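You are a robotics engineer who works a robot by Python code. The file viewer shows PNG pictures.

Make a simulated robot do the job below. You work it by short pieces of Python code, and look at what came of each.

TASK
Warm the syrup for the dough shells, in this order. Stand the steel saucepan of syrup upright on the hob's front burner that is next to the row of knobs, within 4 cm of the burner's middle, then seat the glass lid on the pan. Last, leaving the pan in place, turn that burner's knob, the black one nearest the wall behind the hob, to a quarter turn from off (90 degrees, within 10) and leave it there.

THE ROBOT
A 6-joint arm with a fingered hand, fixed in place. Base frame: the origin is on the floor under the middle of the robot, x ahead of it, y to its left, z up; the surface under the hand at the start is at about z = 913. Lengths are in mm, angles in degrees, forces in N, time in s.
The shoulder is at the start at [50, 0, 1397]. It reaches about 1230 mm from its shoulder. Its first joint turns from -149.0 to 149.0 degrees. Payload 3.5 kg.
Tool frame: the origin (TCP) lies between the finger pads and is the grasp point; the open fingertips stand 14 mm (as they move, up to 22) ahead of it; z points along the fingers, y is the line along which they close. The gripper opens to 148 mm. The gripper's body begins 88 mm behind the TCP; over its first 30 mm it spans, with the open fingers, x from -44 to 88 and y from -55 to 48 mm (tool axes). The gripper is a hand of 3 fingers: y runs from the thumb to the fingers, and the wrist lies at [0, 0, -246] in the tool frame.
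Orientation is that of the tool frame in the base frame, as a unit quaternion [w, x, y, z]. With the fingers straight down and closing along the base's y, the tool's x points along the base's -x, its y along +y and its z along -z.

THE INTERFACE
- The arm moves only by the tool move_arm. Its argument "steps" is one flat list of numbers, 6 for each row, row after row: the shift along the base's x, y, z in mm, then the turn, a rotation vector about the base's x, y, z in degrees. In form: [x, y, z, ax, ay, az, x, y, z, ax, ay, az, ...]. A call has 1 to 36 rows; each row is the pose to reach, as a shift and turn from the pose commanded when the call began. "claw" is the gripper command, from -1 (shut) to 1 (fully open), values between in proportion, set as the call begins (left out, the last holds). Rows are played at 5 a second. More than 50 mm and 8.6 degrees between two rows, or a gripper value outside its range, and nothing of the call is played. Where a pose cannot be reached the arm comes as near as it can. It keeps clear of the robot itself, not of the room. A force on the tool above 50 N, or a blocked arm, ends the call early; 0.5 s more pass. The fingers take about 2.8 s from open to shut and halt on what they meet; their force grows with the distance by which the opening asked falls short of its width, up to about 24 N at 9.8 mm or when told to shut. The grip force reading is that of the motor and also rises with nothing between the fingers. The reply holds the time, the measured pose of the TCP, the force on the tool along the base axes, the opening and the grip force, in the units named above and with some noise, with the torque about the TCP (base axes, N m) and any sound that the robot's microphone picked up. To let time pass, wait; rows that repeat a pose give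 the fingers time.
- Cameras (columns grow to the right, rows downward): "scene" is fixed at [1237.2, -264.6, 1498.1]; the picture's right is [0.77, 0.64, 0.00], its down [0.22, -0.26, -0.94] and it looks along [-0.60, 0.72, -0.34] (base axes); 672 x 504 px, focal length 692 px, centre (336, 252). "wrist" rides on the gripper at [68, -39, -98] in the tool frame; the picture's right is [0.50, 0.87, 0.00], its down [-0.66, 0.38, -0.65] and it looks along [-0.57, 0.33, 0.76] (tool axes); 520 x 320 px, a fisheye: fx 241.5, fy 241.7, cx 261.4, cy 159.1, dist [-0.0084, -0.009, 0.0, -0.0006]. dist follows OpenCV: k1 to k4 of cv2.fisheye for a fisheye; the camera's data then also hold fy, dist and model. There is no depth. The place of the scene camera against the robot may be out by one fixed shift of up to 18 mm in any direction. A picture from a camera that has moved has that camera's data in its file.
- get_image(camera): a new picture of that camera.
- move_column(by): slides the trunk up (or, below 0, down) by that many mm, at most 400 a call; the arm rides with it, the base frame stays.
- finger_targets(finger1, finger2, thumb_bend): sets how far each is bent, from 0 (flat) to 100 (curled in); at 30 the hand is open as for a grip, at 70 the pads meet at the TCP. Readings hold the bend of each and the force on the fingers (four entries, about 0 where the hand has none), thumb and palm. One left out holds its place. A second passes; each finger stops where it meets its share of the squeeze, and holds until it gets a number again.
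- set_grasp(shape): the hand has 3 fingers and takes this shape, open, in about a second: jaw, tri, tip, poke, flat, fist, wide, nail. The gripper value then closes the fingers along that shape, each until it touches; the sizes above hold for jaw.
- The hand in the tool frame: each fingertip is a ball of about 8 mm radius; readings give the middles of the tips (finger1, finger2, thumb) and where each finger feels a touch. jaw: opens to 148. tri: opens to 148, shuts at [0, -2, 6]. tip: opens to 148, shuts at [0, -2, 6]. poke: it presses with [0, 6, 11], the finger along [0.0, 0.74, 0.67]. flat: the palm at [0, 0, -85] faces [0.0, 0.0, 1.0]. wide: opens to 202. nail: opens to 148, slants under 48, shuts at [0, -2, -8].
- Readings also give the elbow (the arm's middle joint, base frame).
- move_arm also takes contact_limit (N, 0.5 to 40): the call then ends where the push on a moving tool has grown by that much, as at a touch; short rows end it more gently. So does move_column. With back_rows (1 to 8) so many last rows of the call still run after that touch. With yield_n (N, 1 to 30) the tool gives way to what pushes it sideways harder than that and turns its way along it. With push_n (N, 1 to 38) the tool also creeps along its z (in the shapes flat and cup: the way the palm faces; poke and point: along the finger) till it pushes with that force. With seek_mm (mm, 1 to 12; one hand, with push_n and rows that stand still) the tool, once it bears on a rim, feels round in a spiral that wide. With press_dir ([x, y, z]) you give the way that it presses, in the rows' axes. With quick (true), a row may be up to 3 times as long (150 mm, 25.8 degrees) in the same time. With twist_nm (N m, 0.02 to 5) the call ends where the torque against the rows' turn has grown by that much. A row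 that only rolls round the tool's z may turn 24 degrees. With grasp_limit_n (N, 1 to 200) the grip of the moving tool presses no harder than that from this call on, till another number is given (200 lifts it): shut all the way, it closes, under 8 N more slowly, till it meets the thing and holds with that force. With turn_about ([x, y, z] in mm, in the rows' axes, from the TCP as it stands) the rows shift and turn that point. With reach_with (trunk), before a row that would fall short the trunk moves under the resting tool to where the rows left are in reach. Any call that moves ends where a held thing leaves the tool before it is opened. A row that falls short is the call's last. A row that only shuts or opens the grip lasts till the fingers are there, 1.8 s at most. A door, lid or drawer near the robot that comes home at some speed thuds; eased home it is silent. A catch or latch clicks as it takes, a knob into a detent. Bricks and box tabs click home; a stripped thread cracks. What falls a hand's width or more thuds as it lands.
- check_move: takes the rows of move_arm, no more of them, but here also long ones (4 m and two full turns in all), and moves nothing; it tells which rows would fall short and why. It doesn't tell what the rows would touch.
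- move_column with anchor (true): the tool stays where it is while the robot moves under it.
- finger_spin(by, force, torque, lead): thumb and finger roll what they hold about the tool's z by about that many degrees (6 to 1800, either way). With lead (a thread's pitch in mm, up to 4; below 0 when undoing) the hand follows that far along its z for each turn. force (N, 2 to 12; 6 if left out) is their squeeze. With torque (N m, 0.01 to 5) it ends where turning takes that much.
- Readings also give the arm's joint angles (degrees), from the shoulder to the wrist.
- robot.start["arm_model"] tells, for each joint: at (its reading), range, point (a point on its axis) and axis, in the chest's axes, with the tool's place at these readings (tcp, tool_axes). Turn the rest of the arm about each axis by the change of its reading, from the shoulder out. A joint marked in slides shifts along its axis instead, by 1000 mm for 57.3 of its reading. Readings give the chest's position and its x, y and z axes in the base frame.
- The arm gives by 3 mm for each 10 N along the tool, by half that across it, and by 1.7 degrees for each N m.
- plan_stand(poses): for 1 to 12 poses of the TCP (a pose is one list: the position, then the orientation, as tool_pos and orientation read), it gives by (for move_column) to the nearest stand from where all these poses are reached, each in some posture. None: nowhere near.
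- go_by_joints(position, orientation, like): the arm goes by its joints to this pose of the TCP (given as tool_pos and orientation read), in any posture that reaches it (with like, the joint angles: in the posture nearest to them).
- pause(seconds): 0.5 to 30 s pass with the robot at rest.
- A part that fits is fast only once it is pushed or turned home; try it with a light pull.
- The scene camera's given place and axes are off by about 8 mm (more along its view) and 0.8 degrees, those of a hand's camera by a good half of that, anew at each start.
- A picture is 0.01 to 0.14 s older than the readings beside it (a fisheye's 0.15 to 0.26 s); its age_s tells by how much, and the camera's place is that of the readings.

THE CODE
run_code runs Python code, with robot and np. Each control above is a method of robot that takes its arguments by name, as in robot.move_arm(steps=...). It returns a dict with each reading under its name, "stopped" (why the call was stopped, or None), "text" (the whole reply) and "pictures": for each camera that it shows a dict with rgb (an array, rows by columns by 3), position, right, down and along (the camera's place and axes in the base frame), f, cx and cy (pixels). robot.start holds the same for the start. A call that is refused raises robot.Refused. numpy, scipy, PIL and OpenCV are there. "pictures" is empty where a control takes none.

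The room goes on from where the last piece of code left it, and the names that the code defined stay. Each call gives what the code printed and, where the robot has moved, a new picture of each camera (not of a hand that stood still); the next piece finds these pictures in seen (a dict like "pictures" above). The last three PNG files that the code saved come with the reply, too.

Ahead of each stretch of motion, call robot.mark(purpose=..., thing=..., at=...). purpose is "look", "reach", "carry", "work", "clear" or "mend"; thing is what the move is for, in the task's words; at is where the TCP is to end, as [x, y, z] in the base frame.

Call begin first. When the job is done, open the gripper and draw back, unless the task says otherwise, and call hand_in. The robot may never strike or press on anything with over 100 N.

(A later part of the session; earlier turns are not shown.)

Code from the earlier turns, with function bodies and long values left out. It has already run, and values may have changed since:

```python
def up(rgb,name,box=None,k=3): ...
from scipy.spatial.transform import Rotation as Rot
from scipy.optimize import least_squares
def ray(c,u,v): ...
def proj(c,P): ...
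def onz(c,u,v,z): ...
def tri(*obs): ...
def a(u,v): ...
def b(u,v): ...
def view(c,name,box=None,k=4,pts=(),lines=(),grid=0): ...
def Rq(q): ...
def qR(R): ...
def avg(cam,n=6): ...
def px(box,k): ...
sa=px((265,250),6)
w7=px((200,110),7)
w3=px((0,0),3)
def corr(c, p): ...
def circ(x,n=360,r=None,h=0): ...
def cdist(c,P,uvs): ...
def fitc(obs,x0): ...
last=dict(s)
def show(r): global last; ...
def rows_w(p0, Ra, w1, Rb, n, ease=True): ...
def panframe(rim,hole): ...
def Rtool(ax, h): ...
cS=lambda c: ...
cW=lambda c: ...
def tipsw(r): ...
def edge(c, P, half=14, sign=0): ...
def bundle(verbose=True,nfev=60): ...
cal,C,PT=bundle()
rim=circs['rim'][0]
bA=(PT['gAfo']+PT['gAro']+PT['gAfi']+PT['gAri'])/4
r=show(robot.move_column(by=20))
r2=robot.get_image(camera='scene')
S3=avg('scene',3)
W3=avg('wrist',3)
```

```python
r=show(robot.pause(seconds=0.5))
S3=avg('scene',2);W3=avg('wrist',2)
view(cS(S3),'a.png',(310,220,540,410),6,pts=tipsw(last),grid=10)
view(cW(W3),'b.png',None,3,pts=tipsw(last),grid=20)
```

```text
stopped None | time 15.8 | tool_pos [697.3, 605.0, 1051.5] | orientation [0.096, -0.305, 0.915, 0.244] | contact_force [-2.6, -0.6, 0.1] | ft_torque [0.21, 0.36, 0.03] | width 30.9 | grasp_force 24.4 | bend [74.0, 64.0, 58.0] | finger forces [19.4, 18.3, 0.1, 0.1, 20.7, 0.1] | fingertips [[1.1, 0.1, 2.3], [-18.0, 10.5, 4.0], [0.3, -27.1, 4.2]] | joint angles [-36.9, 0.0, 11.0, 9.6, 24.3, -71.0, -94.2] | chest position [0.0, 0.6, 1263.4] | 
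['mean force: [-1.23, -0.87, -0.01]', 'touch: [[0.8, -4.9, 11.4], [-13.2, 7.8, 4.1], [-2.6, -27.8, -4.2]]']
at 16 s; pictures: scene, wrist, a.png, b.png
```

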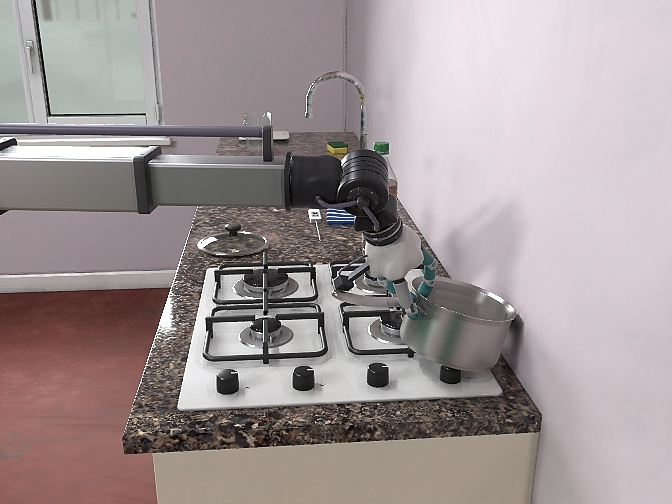

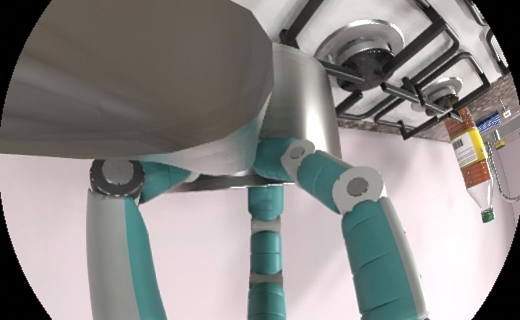

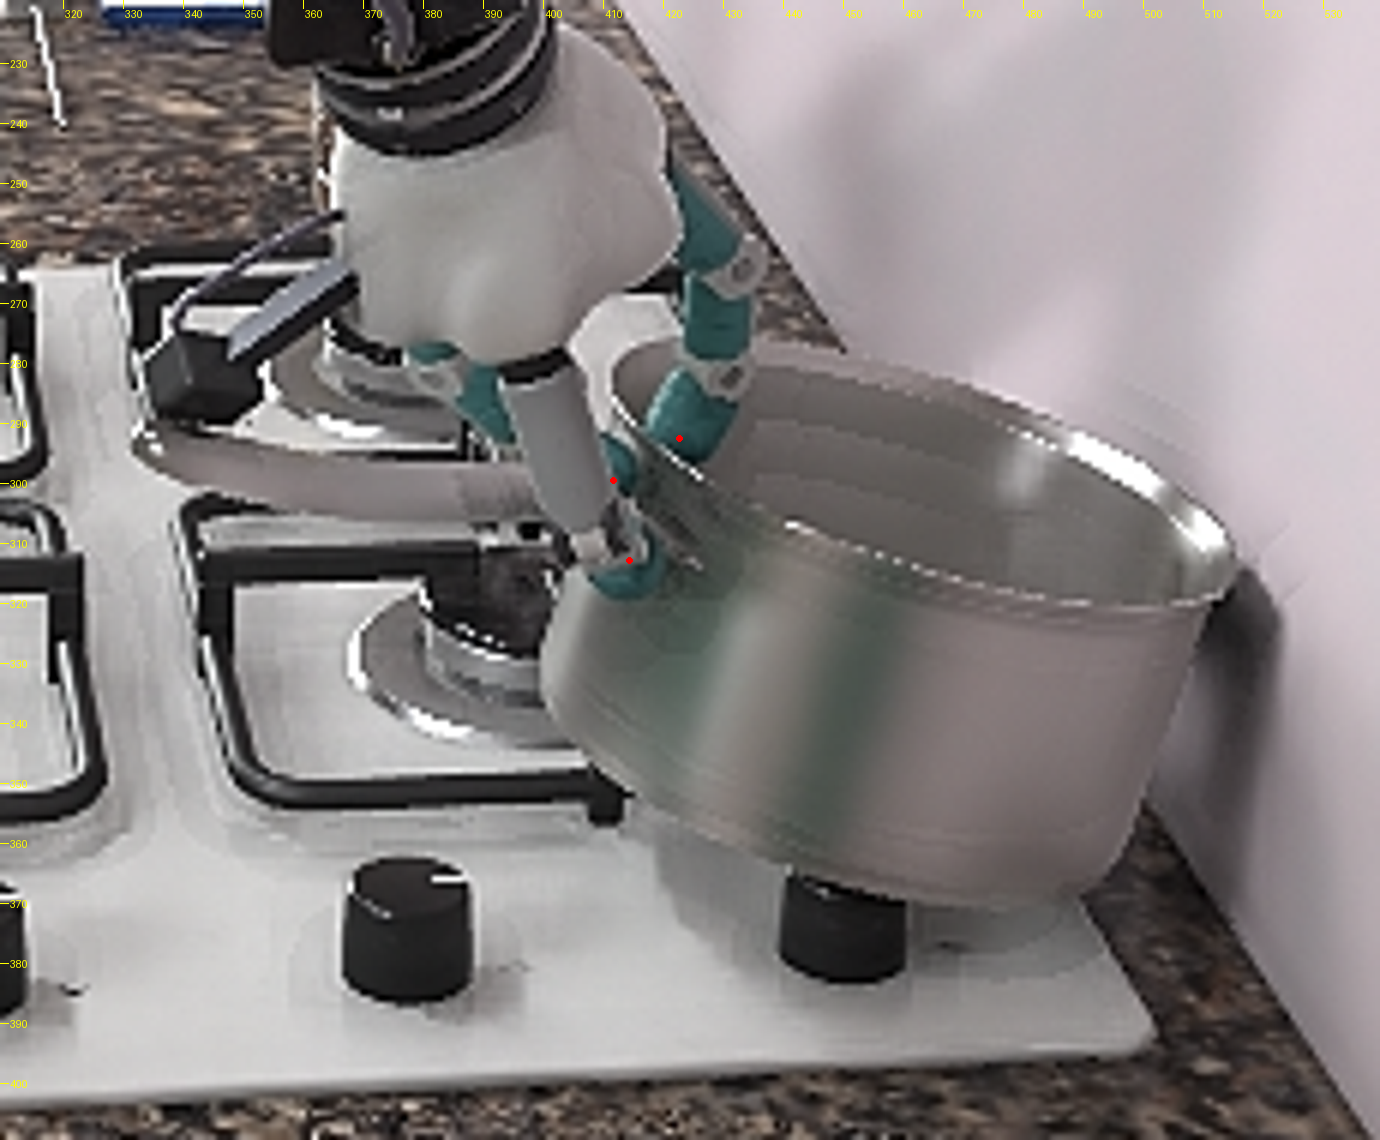

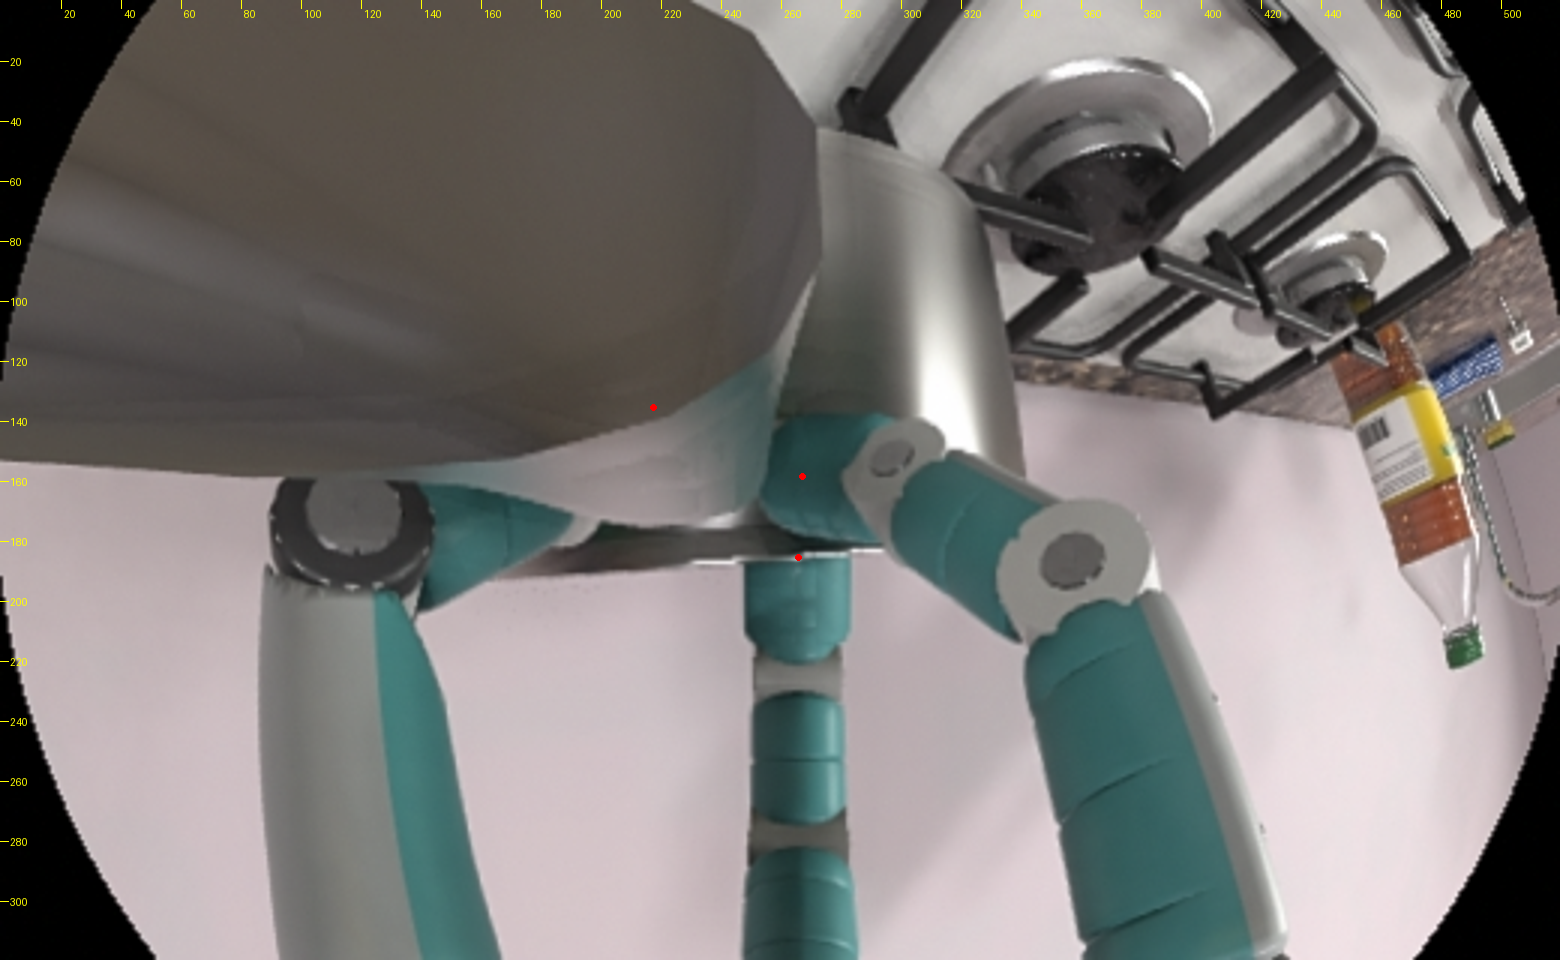

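```python
s6=px((310,220),6)
rS3=[s6(*p) for p in [(611,385),(625,357),(665,341),(760,342),(850,354),(950,378),(1040,412),(1120,452),(1190,500),(1228,540),(1238,570),(1222,598),(1170,608),(1100,607),(1000,593),(900,566),(790,526),(700,477),(640,432)]]
rW3=[w3(*p) for p in [(500,578),(600,570),(700,563),(800,556),(880,550)]]
rim0=rim.copy(); RR=rim0[5]
def fitr(obs,x0):
    o=least_squares(lambda x:np.concatenate([cdist(c,circ(np.r_[x,RR],1440),u)*w for c,u,w in obs]),x0,x_scale=[1,1,1,.01,.01],diff_step=1e-5); return np.r_[o.x,RR],o.fun
rim3,f=fitr([(cS(S3),rS3,1),(cW(W3),rW3,.4)],np.array([770,650,1035,.25,.25]))
print(np.round(rim3,3).tolist(),f,'tilt',np.degrees(np.arctan(np.hypot(*rim3[3:5]))),'az',np.degrees(np.arctan2(rim3[4],rim3[3])))
U=np.array([1,1,0])/2**.5; V=np.array([-1,1,0])/2**.5
print('wallU',PT['ctr']@U,'rim max U',(circ(rim3)@U).max())
a3=np.r_[rim3[3:5],1]; a3/=np.linalg.norm(a3); bc=rim3[:3]-88*a3; print('bottom c',bc,bc@U,bc@V,'lowest',circ(rim3,r=76,h=-88)[:,2].min())
k4=PT['k3']+(PT['k3']-PT['k1'])/2; print('k4 mark',k4,k4@U,k4@V)
# handle profile from the first view: ray hits on the plane through the axis and the handle
ax0,h0=panframe(rim0,PT['hole']); n0=np.cross(ax0,h0)
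def onplane(c,uv,p,n):
    o,d=ray(c,*uv); return o+d*((p-o)@n)/(d@n)
for nm,pp in dict(top=[(612,553),(540,590),(450,645),(350,710),(250,770),(150,830),(85,878)],bot=[(660,613),(580,620),(490,680),(390,762),(290,835),(190,900),(110,938)]).items():
    print(nm,[(round(float((P-rim0[:3])@h0)),round(float((P-rim0[:3])@ax0))) for P in [onplane(C['S'],sa(*p),rim0[:3],n0) for p in pp]])
print('view',ray(C['S'],*sa(350,730))[1]@np.stack([h0,n0,ax0],1)*100,'wrist view',ray(C['W0'],*w7(350,400))[1]@np.stack([h0,n0,ax0],1)*100)
print('hole',(PT['hole']-rim0[:3])@np.stack([h0,n0,ax0],1))
view(cS(S3),'a.png',(310,220,540,410),6,lines=[circ(rim3),circ(rim3,r=83,h=-80),circ(rim3,r=76,h=-88)],grid=10)
view(C['W0'],'b.png',(205,110,305,220),10,lines=[[rim0[:3]+h0*t+ax0*z for t in range(80,260,10)] for z in(0,)],pts=[rim0[:3]+h0*t for t in range(80,260,20)],grid=10)
```

```text
[740.949, 693.478, 1036.157, 0.16, 0.196, 88.833] [-0.1  0.2  0.   0.4  0.  -0.4 -0.3 -0.1  0.3  0.3  0.2 -0.5  0.2  0.3  0.1  0.1 -0.2  0.1 -0.  -0.1  0.3  0.2 -0.1 -0.4] tilt 14.208453845325716 az 50.69835354495189
wallU 1097.6841385772177 rim max U 1100.4354770224509
bottom c [727.3 676.8 950.8] 992.7998586254853 -35.7118310549154 lowest 932.1955134233866
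k4 mark [765.6 633.5 948. ] 989.3135046928709 -93.43261993797059
top [(90, -8), (112, -3), (139, 1), (170, 4), (200, 8), (229, 12), (249, 12)]
bot [(86, -38), (106, -21), (135, -19), (168, -21), (200, -20), (231, -18), (253, -11)]
view [ -6.9 -67.8 -73.2] wrist view [-12.4  57.2 -81.1]
hole [244.   -0.    4.7]
at 16 s; pictures: a.png, b.png
```

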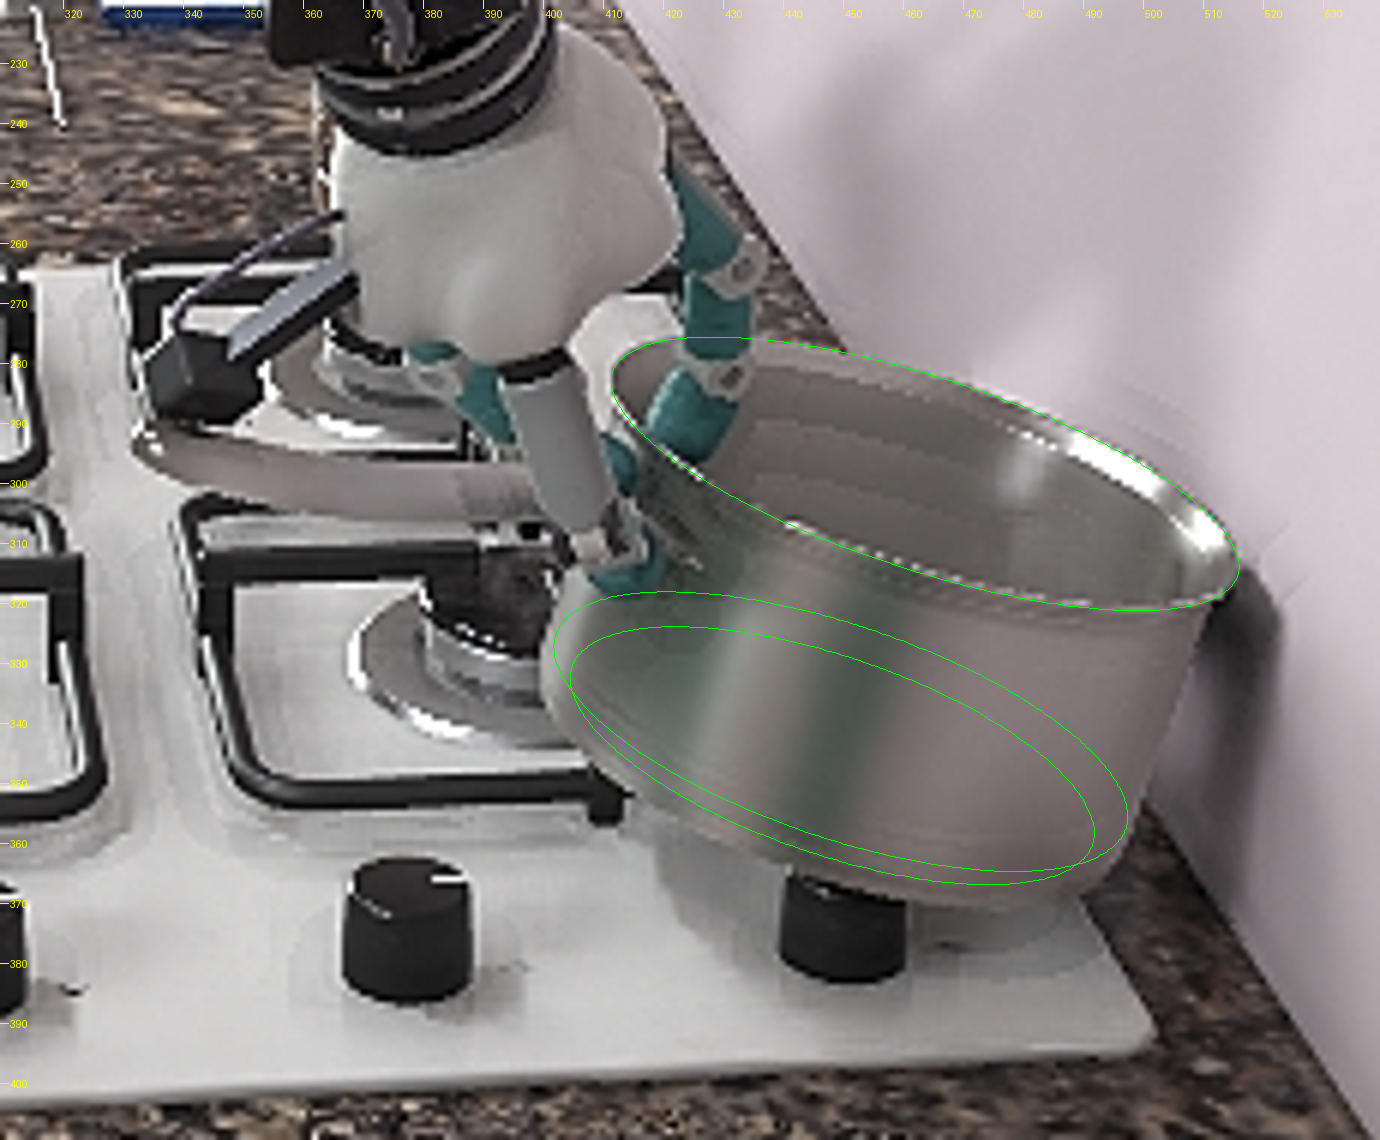

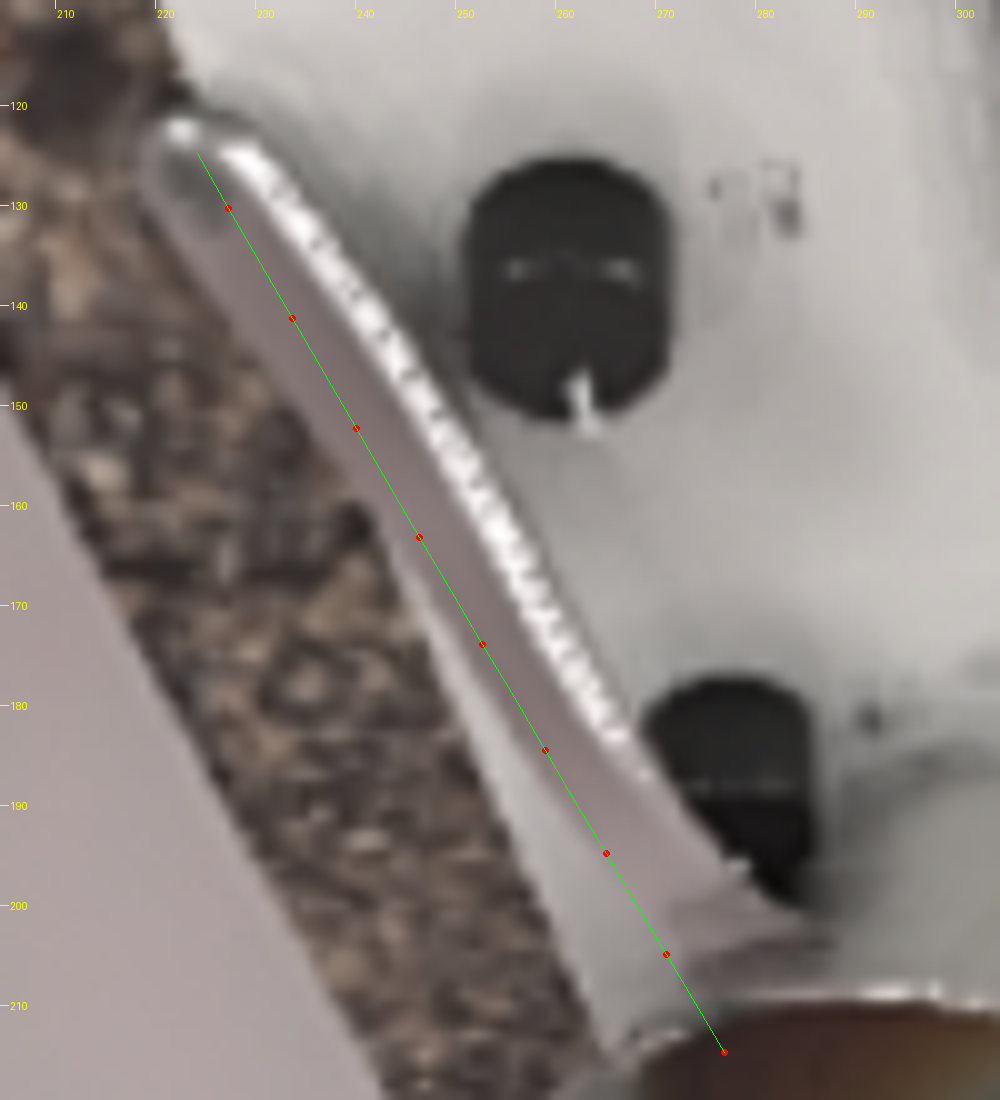

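```python
robot.mark(purpose='mend',thing='steel saucepan of syrup',at=[697.,605.,1145.])
r=show(robot.move_arm(steps=[0]*6*4,claw=-0.2))
S4=avg('scene',2);W4=avg('wrist',2)
view(cS(S4),'a.png',(310,220,540,410),6,pts=tipsw(last),lines=[circ(rim3)],grid=10)
```

```text
stopped None | time 18.6 | tool_pos [698.6, 604.5, 1049.8] | orientation [0.099, -0.306, 0.916, 0.24] | contact_force [-0.4, 0.0, 0.3] | ft_torque [0.0, 0.02, -0.01] | width 80.7 | grasp_force 0.0 | bend [48.0, 49.0, 48.0] | finger forces [0.0, 0.0, 0.0, 0.1, 0.1, 0.0] | fingertips [[41.9, 24.6, 6.7], [-41.4, 23.7, 6.3], [0.1, -48.6, 5.8]] | joint angles [-37.0, 0.0, 11.0, 9.6, 23.7, -70.7, -94.2] | chest position [-0.1, 0.5, 1263.5] | 
['mean force: [-0.24, -0.06, -1.01]', "joints allow a turn about the tool's z of: [260.0, -70.0]"]
at 19 s; pictures: scene, wrist, a.png
```

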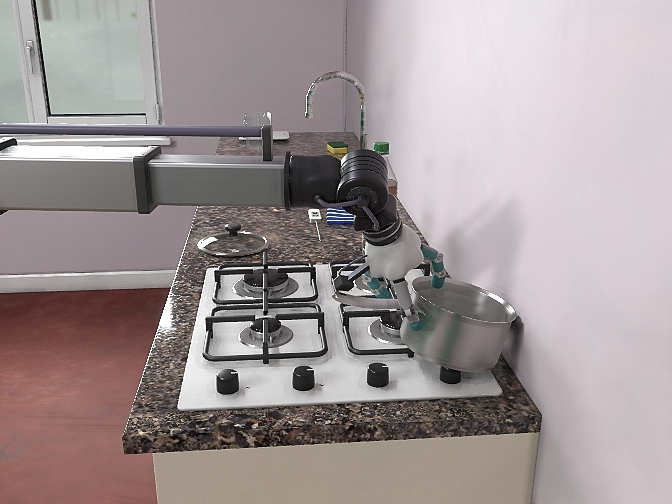

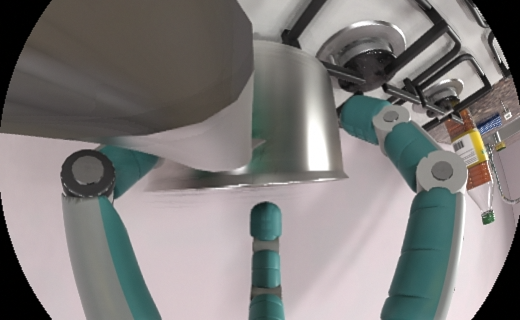

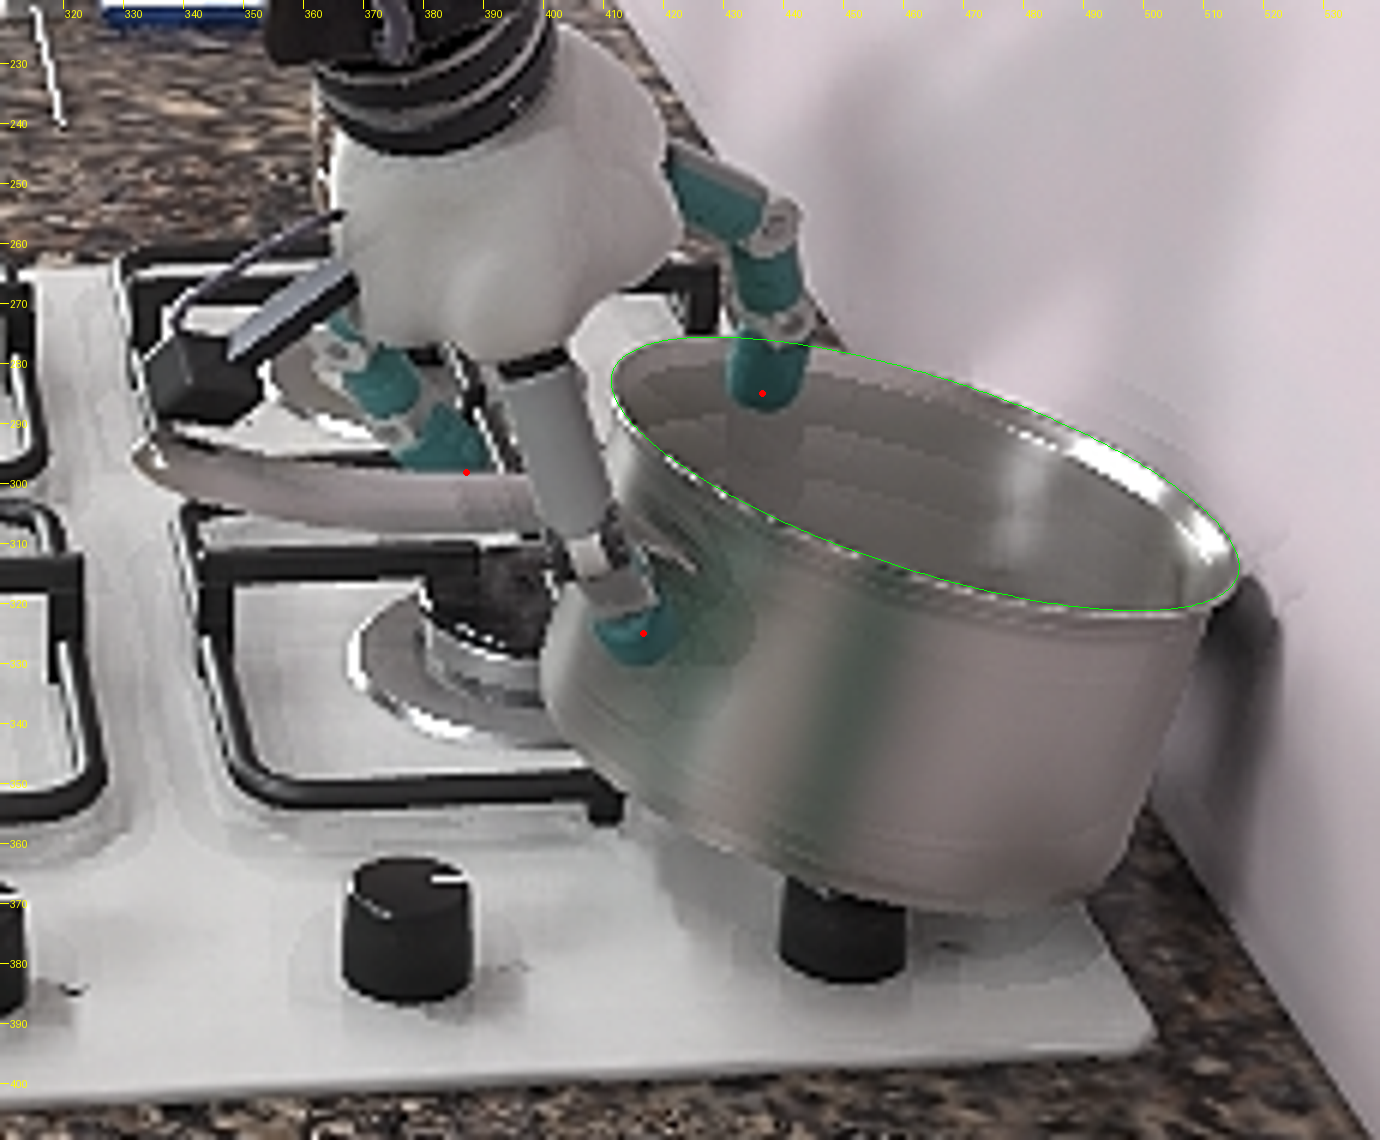

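```python
rS4=[s6(*p) for p in [(611,388),(625,358),(665,342),(850,356),(950,379),(1040,413),(1120,455),(1190,503),(1228,545),(1238,575),(1222,602),(1170,615),(1100,613),(1000,599),(900,571),(790,529),(700,478),(640,434)]]
view(cW(W4),'b.png',None,3,pts=tipsw(last),lines=[circ(rim3)],grid=20)
rim4,f=fitr([(cS(S4),rS4,1)],rim3[:5]); print(np.round(rim4,3).tolist())
a4=np.r_[rim4[3:5],1]; a4/=np.linalg.norm(a4)
# handle tip: on the scene ray, 255 mm from the axis
o,d=ray(cS(S4),*s6(138,458))
cands=[o+d*t for t in np.arange(800,1100,.5)]
e=[abs(np.linalg.norm(P-rim4[:3])-256) for P in cands]; T4=cands[int(np.argmin(e[:450]))]; print('tip',T4,(T4-rim4[:3])@a4,min(e))
ax4,h4=panframe(rim4,T4); F4=np.stack([h4,np.cross(ax4,h4),ax4],1); print(h4,np.degrees(np.arctan2(h4[1],h4[0])))
for t in tipsw(last):
    print([ (F4.T@(t+[0,0,dz]-rim4[:3])).round().tolist() for dz in(0,15,30)])
print(F4.T@(cW(W4)['position']-rim4[:3]))
```

```text
[741.133, 693.378, 1035.411, 0.17, 0.194, 88.833]
tip [ 652.9  460.1 1093. ] -2.6722958309950835 0.00016278975971317777
[-0.3 -0.9  0.2] -110.6638632971529
[[114.0, -51.0, -28.0], [117.0, -52.0, -13.0], [121.0, -53.0, 1.0]]
[[59.0, -7.0, 18.0], [63.0, -8.0, 32.0], [66.0, -10.0, 47.0]]
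[[111.0, 33.0, -33.0], [115.0, 32.0, -19.0], [118.0, 31.0, -4.0]]
[218.4  -1.    5.2]
at 19 s; pictures: b.png
```

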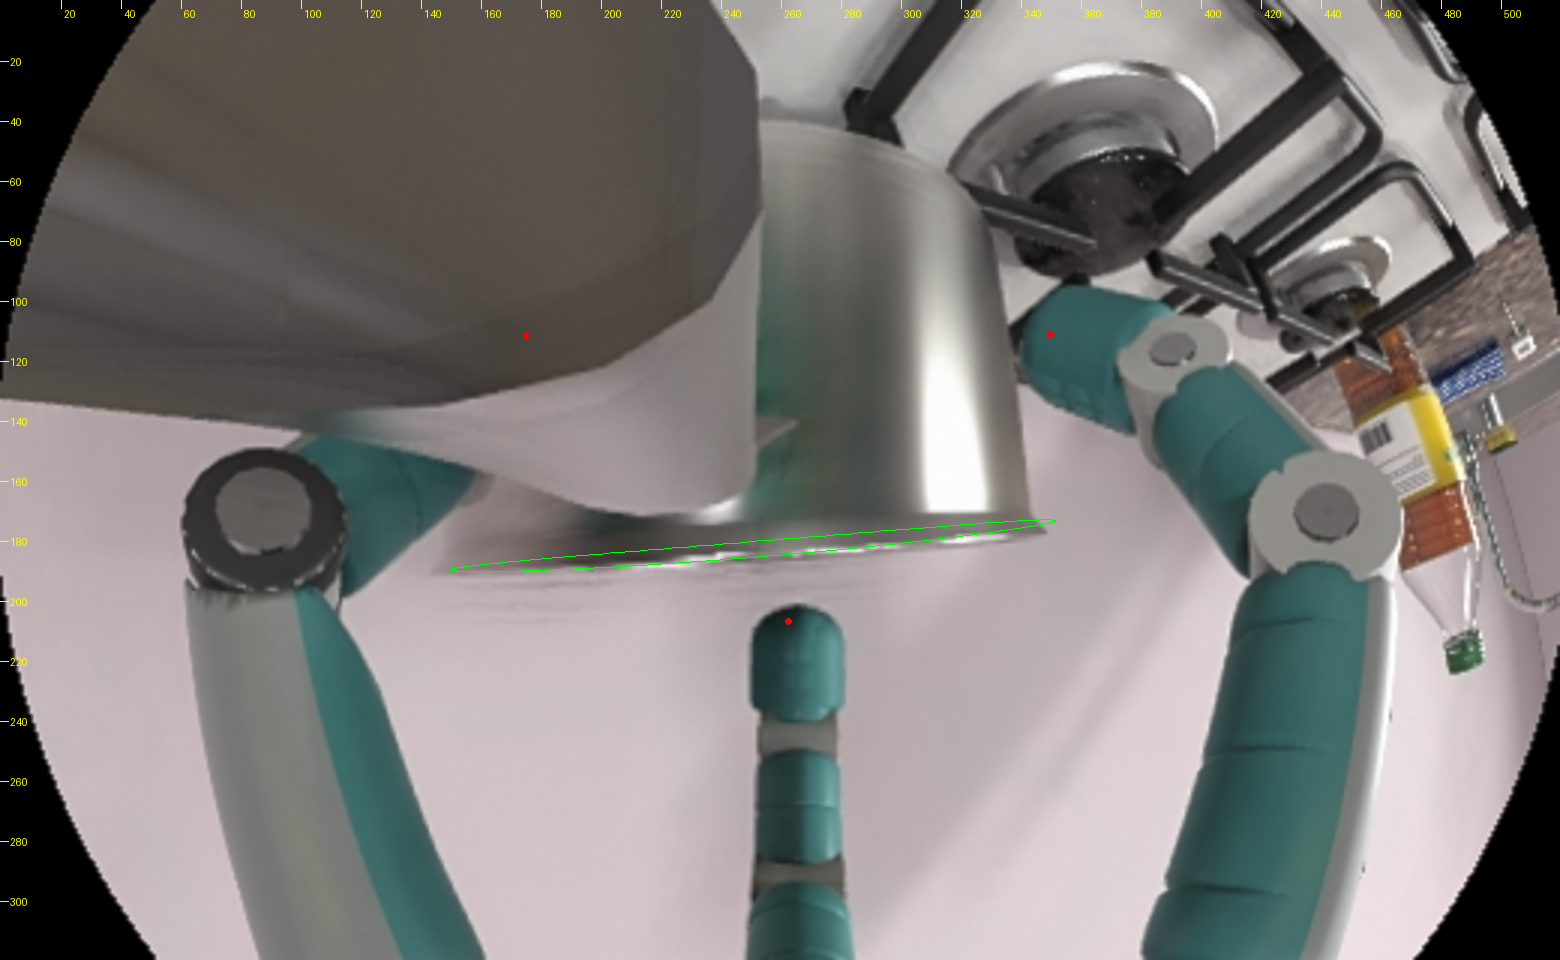

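```python
r=show(robot.move_column(by=95))
r=show(robot.pause(seconds=0.5))
S5=avg('scene',3);W5=avg('wrist',3)
hl=lambda rimx,F:[rimx[:3]+F@np.array([t,0,-13+(t-100)*13/150]) for t in range(90,260,10)]
view(cW(W5),'b.png',None,3,lines=[circ(rim4),hl(rim4,F4)],grid=20)
view(cS(S5),'a.png',(310,220,540,410),6,lines=[circ(rim4),hl(rim4,F4)],grid=10)
```

```text
stopped None | time 20.3 | tool_pos [698.1, 604.3, 1145.2] | orientation [0.1, -0.308, 0.915, 0.24] | contact_force [0.4, 0.3, 0.3] | ft_torque [0.0, -0.05, 0.04] | width 80.7 | grasp_force 0.1 | bend [48.0, 49.0, 48.0] | finger forces [0.1, 0.1, 0.1, 0.0, 0.0, 0.1] | fingertips [[41.9, 24.6, 6.7], [-41.4, 23.7, 6.3], [0.1, -48.6, 5.8]] | joint angles [-37.0, 0.0, 11.0, 9.6, 23.6, -70.8, -94.2] | chest position [-0.4, -0.1, 1358.1] | 
[]
stopped None | time 20.8 | tool_pos [697.9, 604.3, 1145.4] | orientation [0.1, -0.307, 0.916, 0.24] | contact_force [0.2, 0.3, -0.1] | ft_torque [0.01, 0.01, -0.02] | width 80.7 | grasp_force 0.1 | bend [48.0, 49.0, 48.0] | finger forces [0.0, 0.0, 0.1, 0.0, 0.0, 0.1] | fingertips [[41.9, 24.6, 6.7], [-41.4, 23.7, 6.3], [0.1, -48.6, 5.8]] | joint angles [-37.0, 0.0, 11.0, 9.6, 23.6, -70.8, -94.2] | chest position [-0.5, -0.2, 1358.1] | 
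['mean force: [-0.04, -0.05, 0.17]']
at 21 s; pictures: scene, wrist, b.png, a.png
```

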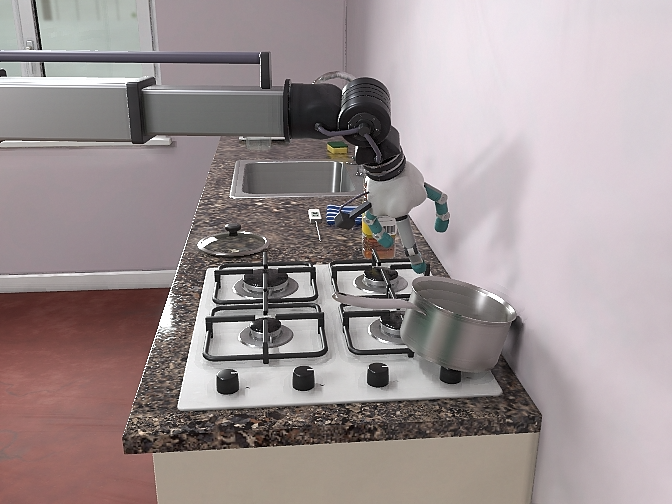

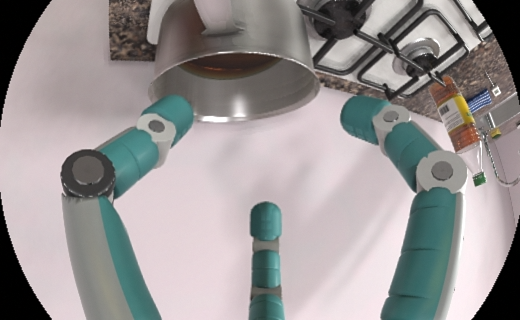

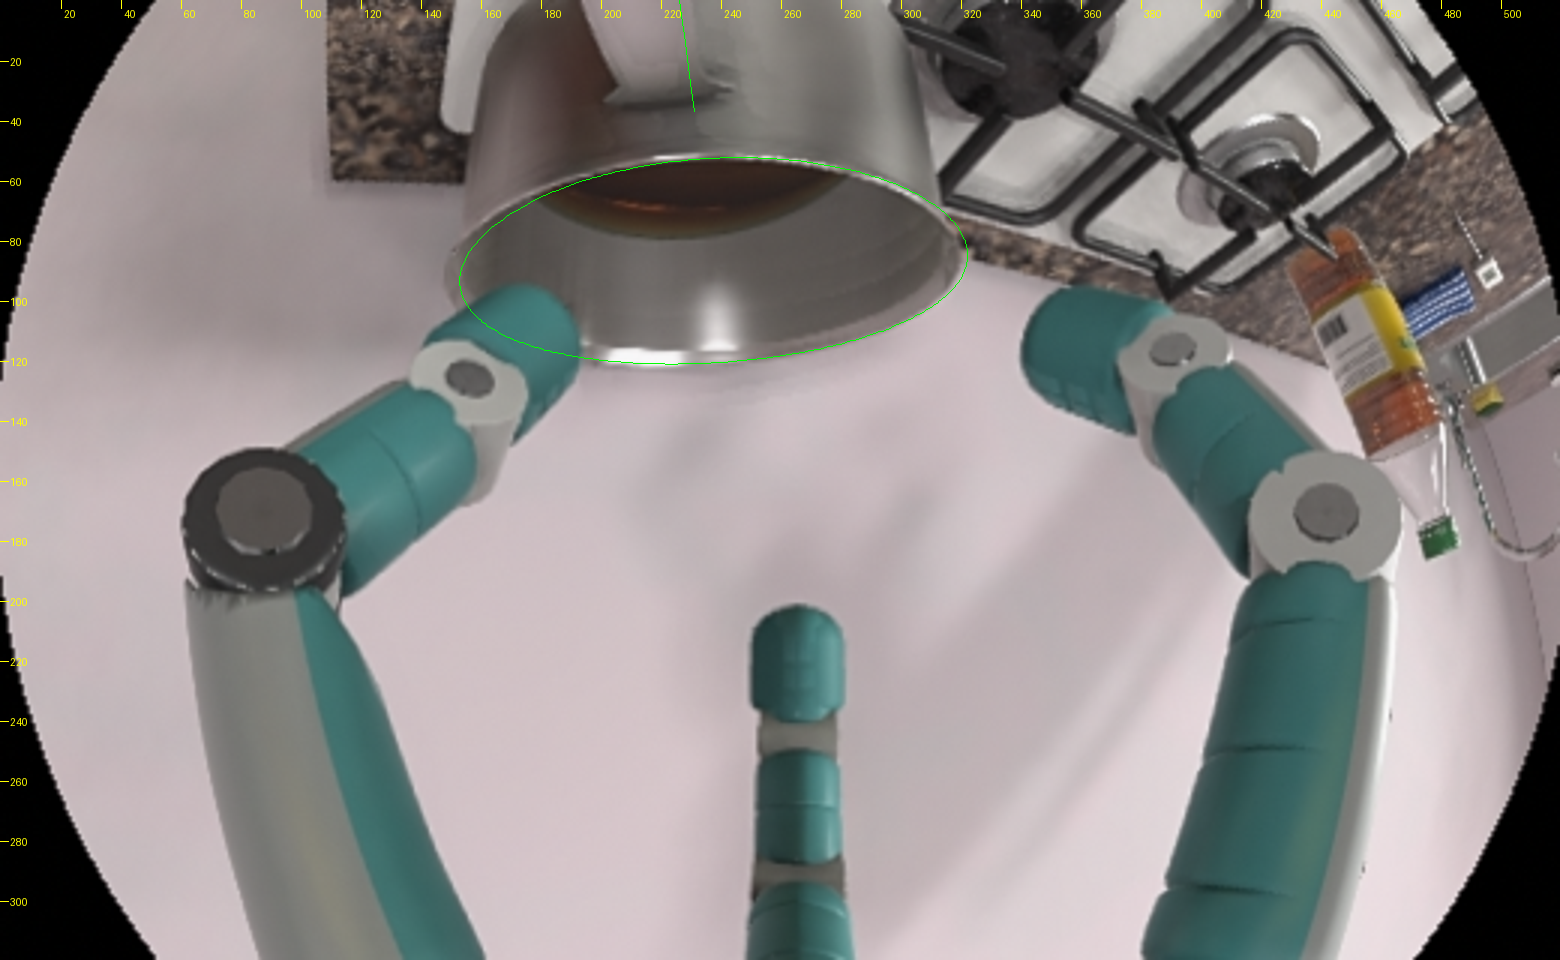

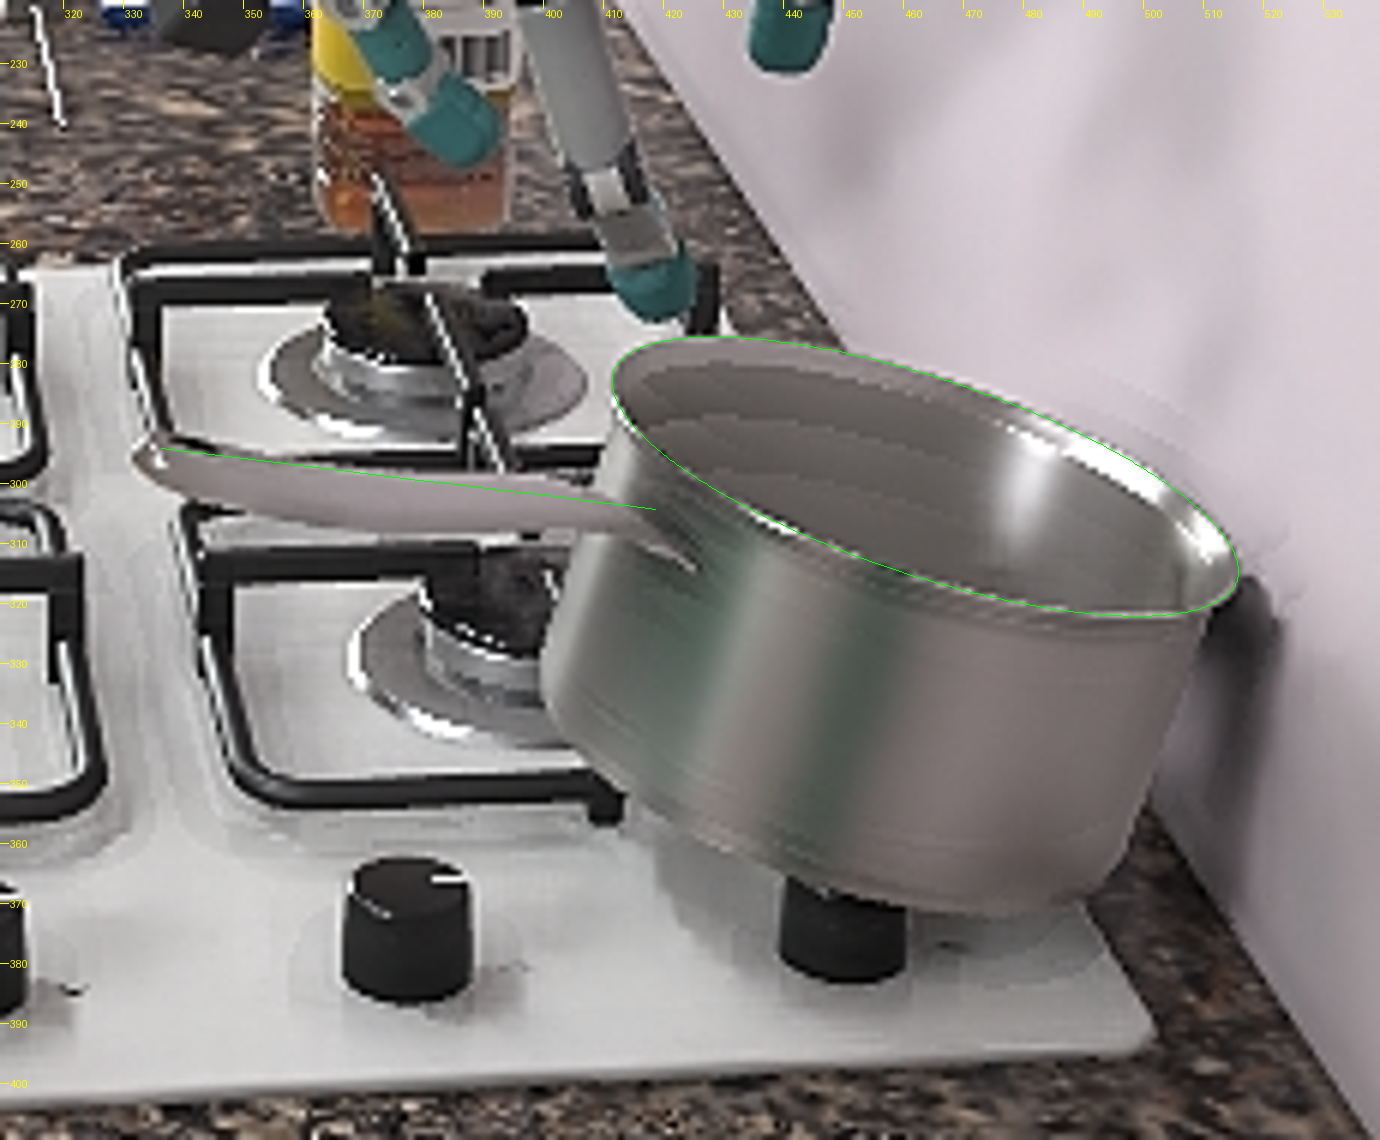

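```python
rW5=[w3(*p) for p in [(445,270),(462,238),(520,197),(600,168),(700,155),(800,160),(880,183),(945,220),(969,255),(945,295),(880,330),(790,355),(700,366),(610,365)]]
rim5,f=fitr([(cS(S5),rS4,1),(cW(W5),rW5,.7)],rim4[:5]); print(np.round(rim5,3).tolist(),f)
a5=np.r_[rim5[3:5],1]; a5/=np.linalg.norm(a5)
midS=[s6(*p) for p in [(150,460),(200,473),(260,488),(340,500),(420,503),(500,504),(580,507)]]
midW=[w3(*p) for p in [(660,75),(642,10)]]
for az in (-114,-112,-110,-108,-106):
    hh=np.array([np.cos(np.radians(az)),np.sin(np.radians(az)),0]); hh[2]=-(hh@a5)/a5[2]; hh/=np.linalg.norm(hh); nn=np.cross(a5,hh); F=np.stack([hh,nn,a5],1)
    print(az,[ (F.T@(onplane(cS(S5),uv,rim5[:3],nn)-rim5[:3]))[[0,2]].round().tolist() for uv in midS], [(F.T@(onplane(cW(W5),uv,rim5[:3]-11*a5,a5)-rim5[:3]))[:2].round().tolist() for uv in midW], (F.T@(cW(W4)['position']-rim5[:3])).round())
view(cW(W5),'b.png',(170,0,280,60),12,grid=10)
```

```text
[743.222, 688.296, 1038.007, 0.171, 0.193, 88.833] [ 0.3  0.7  0.6  0.5 -0.3 -0.3  0.1  0.2  0.3 -0.  -0.4 -0.   0.4  0.1  0.2  0.1  0.5  0.2 -0.2 -0.4 -0.3 -0.4 -0.2 -0.1  0.7  0.2 -1.7 -0.4  0.3
  0.  -0.2 -0.3]
-114 [[241.0, -10.0], [226.0, -12.0], [208.0, -16.0], [183.0, -18.0], [159.0, -18.0], [134.0, -17.0], [109.0, -17.0]] [[107.0, 9.0], [129.0, 11.0]] [214.   8.   3.]
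-112 [[247.0, -6.0], [231.0, -9.0], [213.0, -13.0], [188.0, -15.0], [163.0, -15.0], [138.0, -15.0], [112.0, -15.0]] [[107.0, 5.0], [129.0, 7.0]] [214.   0.   3.]
-110 [[252.0, -2.0], [237.0, -5.0], [218.0, -9.0], [193.0, -12.0], [167.0, -13.0], [142.0, -13.0], [115.0, -13.0]] [[107.0, 1.0], [130.0, 2.0]] [214.  -7.   3.]
-108 [[259.0, 2.0], [243.0, -1.0], [224.0, -5.0], [198.0, -9.0], [172.0, -10.0], [146.0, -10.0], [119.0, -11.0]] [[107.0, -2.0], [130.0, -2.0]] [213. -14.   3.]
-106 [[266.0, 6.0], [250.0, 3.0], [230.0, -2.0], [204.0, -5.0], [178.0, -7.0], [151.0, -8.0], [123.0, -9.0]] [[107.0, -6.0], [129.0, -6.0]] [213. -22.   3.]
at 21 s; pictures: b.png
```

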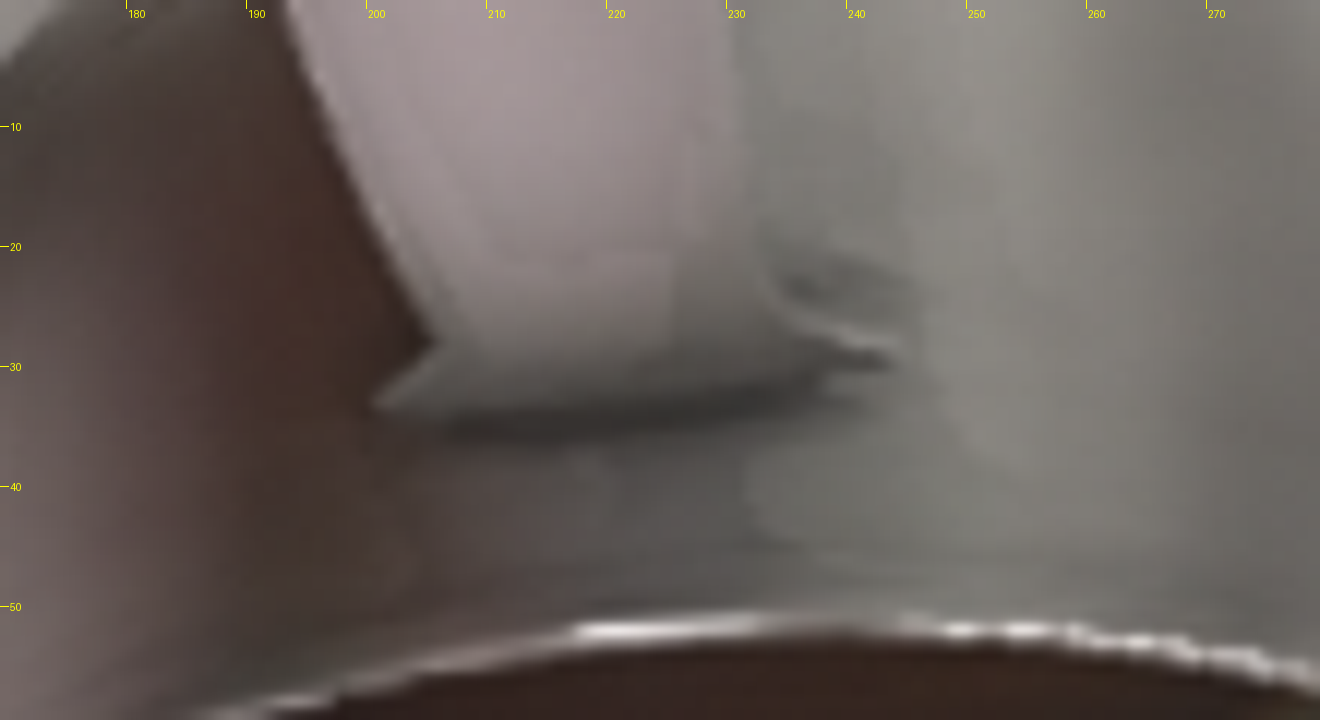

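```python
az=-109; hh=np.array([np.cos(np.radians(az)),np.sin(np.radians(az)),0]); hh[2]=-(hh@a5)/a5[2]; hh/=np.linalg.norm(hh); F5=np.stack([hh,np.cross(a5,hh),a5],1)
th=np.radians(38.5)
def Rhand(F,th):
    z=-(np.cos(th)*F[:,0]+np.sin(th)*F[:,2]); y=np.sin(th)*F[:,0]-np.cos(th)*F[:,2]; return np.stack([np.cross(y,z),y,z],1)
Rh=Rhand(F5,th); G=rim5[:3]+F5@[123,0,-12]; Ph=G-Rh@[0,-6,5]; Wh=Ph-246*Rh[:,2]
print(Ph,Wh,'tail in tool',Rh.T@(rim5[:3]+F5@[235,0,-4]-Ph),Rh.T@(rim5[:3]+F5@[256,0,1]-Ph))
Rc=Rq(last['orientation']); pc=np.array([698.1,604.3,1144.9])
# split into a swing of the tool's z and a roll about it
def swing(za,zb):
    v=np.cross(za,zb); n=np.linalg.norm(v); return v/n*np.arctan2(n,za@zb) if n>1e-9 else np.zeros(3)
def rows_roll(p0,Ra,w1,Rb,n,sign):
    sw=swing(Ra[:,2],Rb[:,2]); Rm=Rot.from_rotvec(sw).as_matrix()@Ra; roll=Rot.from_matrix(Rm.T@Rb).as_rotvec()[2]
    if sign and np.sign(roll)!=sign: roll+=sign*2*np.pi
    print('roll',np.degrees(roll),'swing',np.degrees(np.linalg.norm(sw)))
    w0=p0-246*Ra[:,2]; w1=np.array([w1[0],w1[1],w0[2]]); out=[]; prev=np.zeros(3)
    for i in range(1,n+1):
        t=i/n; t=t*t*(3-2*t)
        R=Rot.from_rotvec(sw*t).as_matrix()@Ra@Rot.from_rotvec([0,0,roll*t]).as_matrix(); p=w0+(w1-w0)*t+246*R[:,2]
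        rv=Rot.from_matrix(R@Ra.T).as_rotvec(); a=np.linalg.norm(rv)
        if a>1e-6 and np.linalg.norm(rv*(a-2*np.pi)/a-prev)<np.linalg.norm(rv-prev): rv=rv*(a-2*np.pi)/a
        prev=rv; out+=list(p-p0)+list(np.degrees(rv))
    return [float(x) for x in out]
st=rows_roll(pc,Rc,Wh,Rh,18,+1); print(np.reshape(st,(-1,6))); print(robot.check_move(steps=st)['text'])
# reach at the burner
for azd in(-60,-50):
    hD=np.array([np.cos(np.radians(azd)),np.sin(np.radians(azd)),0]); FD=np.stack([hD,np.cross([0,0,1],hD),[0,0,1]],1); RD=Rhand(FD,th); PD=bA+[0,0,93]+FD@[123,0,-12]-RD@[0,-6,5]
    print(PD,PD-246*RD[:,2],robot.plan_stand(poses=[PD.tolist()+qR(RD)])['text'])
```

```text
[ 699.6  565.6 1055.2] [ 664.1  417.2 1248.2] tail in tool [  0.   57.5 -87.6] [   0.    66.6 -107.2]
roll 237.58781301991007 swing 9.736408686829362
[[   0.    -0.3    0.2    0.1    1.    -1.9]
 [   0.1   -1.3    0.6    0.6    3.9   -7.1]
 [   0.1   -2.7    1.3    1.2    8.5  -15.4]
 [   0.2   -4.7    2.2    2.2   14.5  -26.2]
 [   0.3   -7.     3.3    3.4   21.9  -39. ]
 [   0.4   -9.7    4.6    4.8   30.4  -53.4]
 [   0.6  -12.6    6.     6.4   39.9  -68.9]
 [   0.7  -15.7    7.5    8.1   50.1  -85.1]
 [   0.8  -18.9    9.2    9.8   61.  -101.5]
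 [   1.   -22.1   10.8   11.4   72.2 -117.7]
 [   1.1  -25.3   12.5   12.7   83.6 -133.2]
 [   1.2  -28.3   14.1   13.7   94.9 -147.6]
 [   1.3  -31.1   15.6   14.3  105.7 -160.5]
 [   1.3  -33.6   17.    14.5  115.7 -171.6]
 [   1.4  -35.7   18.1   14.2  124.5 -180.7]
 [   1.5  -37.3   19.    13.7  131.4 -187.3]
 [   1.5  -38.3   19.6   13.2  136.  -191.5]
 [   1.5  -38.7   19.8   13.   137.7 -192.9]]
every row is in reach
fingertips at the last pose, as now bent (base frame): [[732.0, 537.0, 1142.0], [655.0, 566.0, 1150.0], [717.0, 604.0, 1191.0]]
[ 485.8  434.3 1040.6] [ 582.1  267.6 1193.8] by: None
[ 504.5  447.4 1040.6] [ 628.2  299.9 1193.8] by: None
at 21 s; pictures: scene, wrist
```

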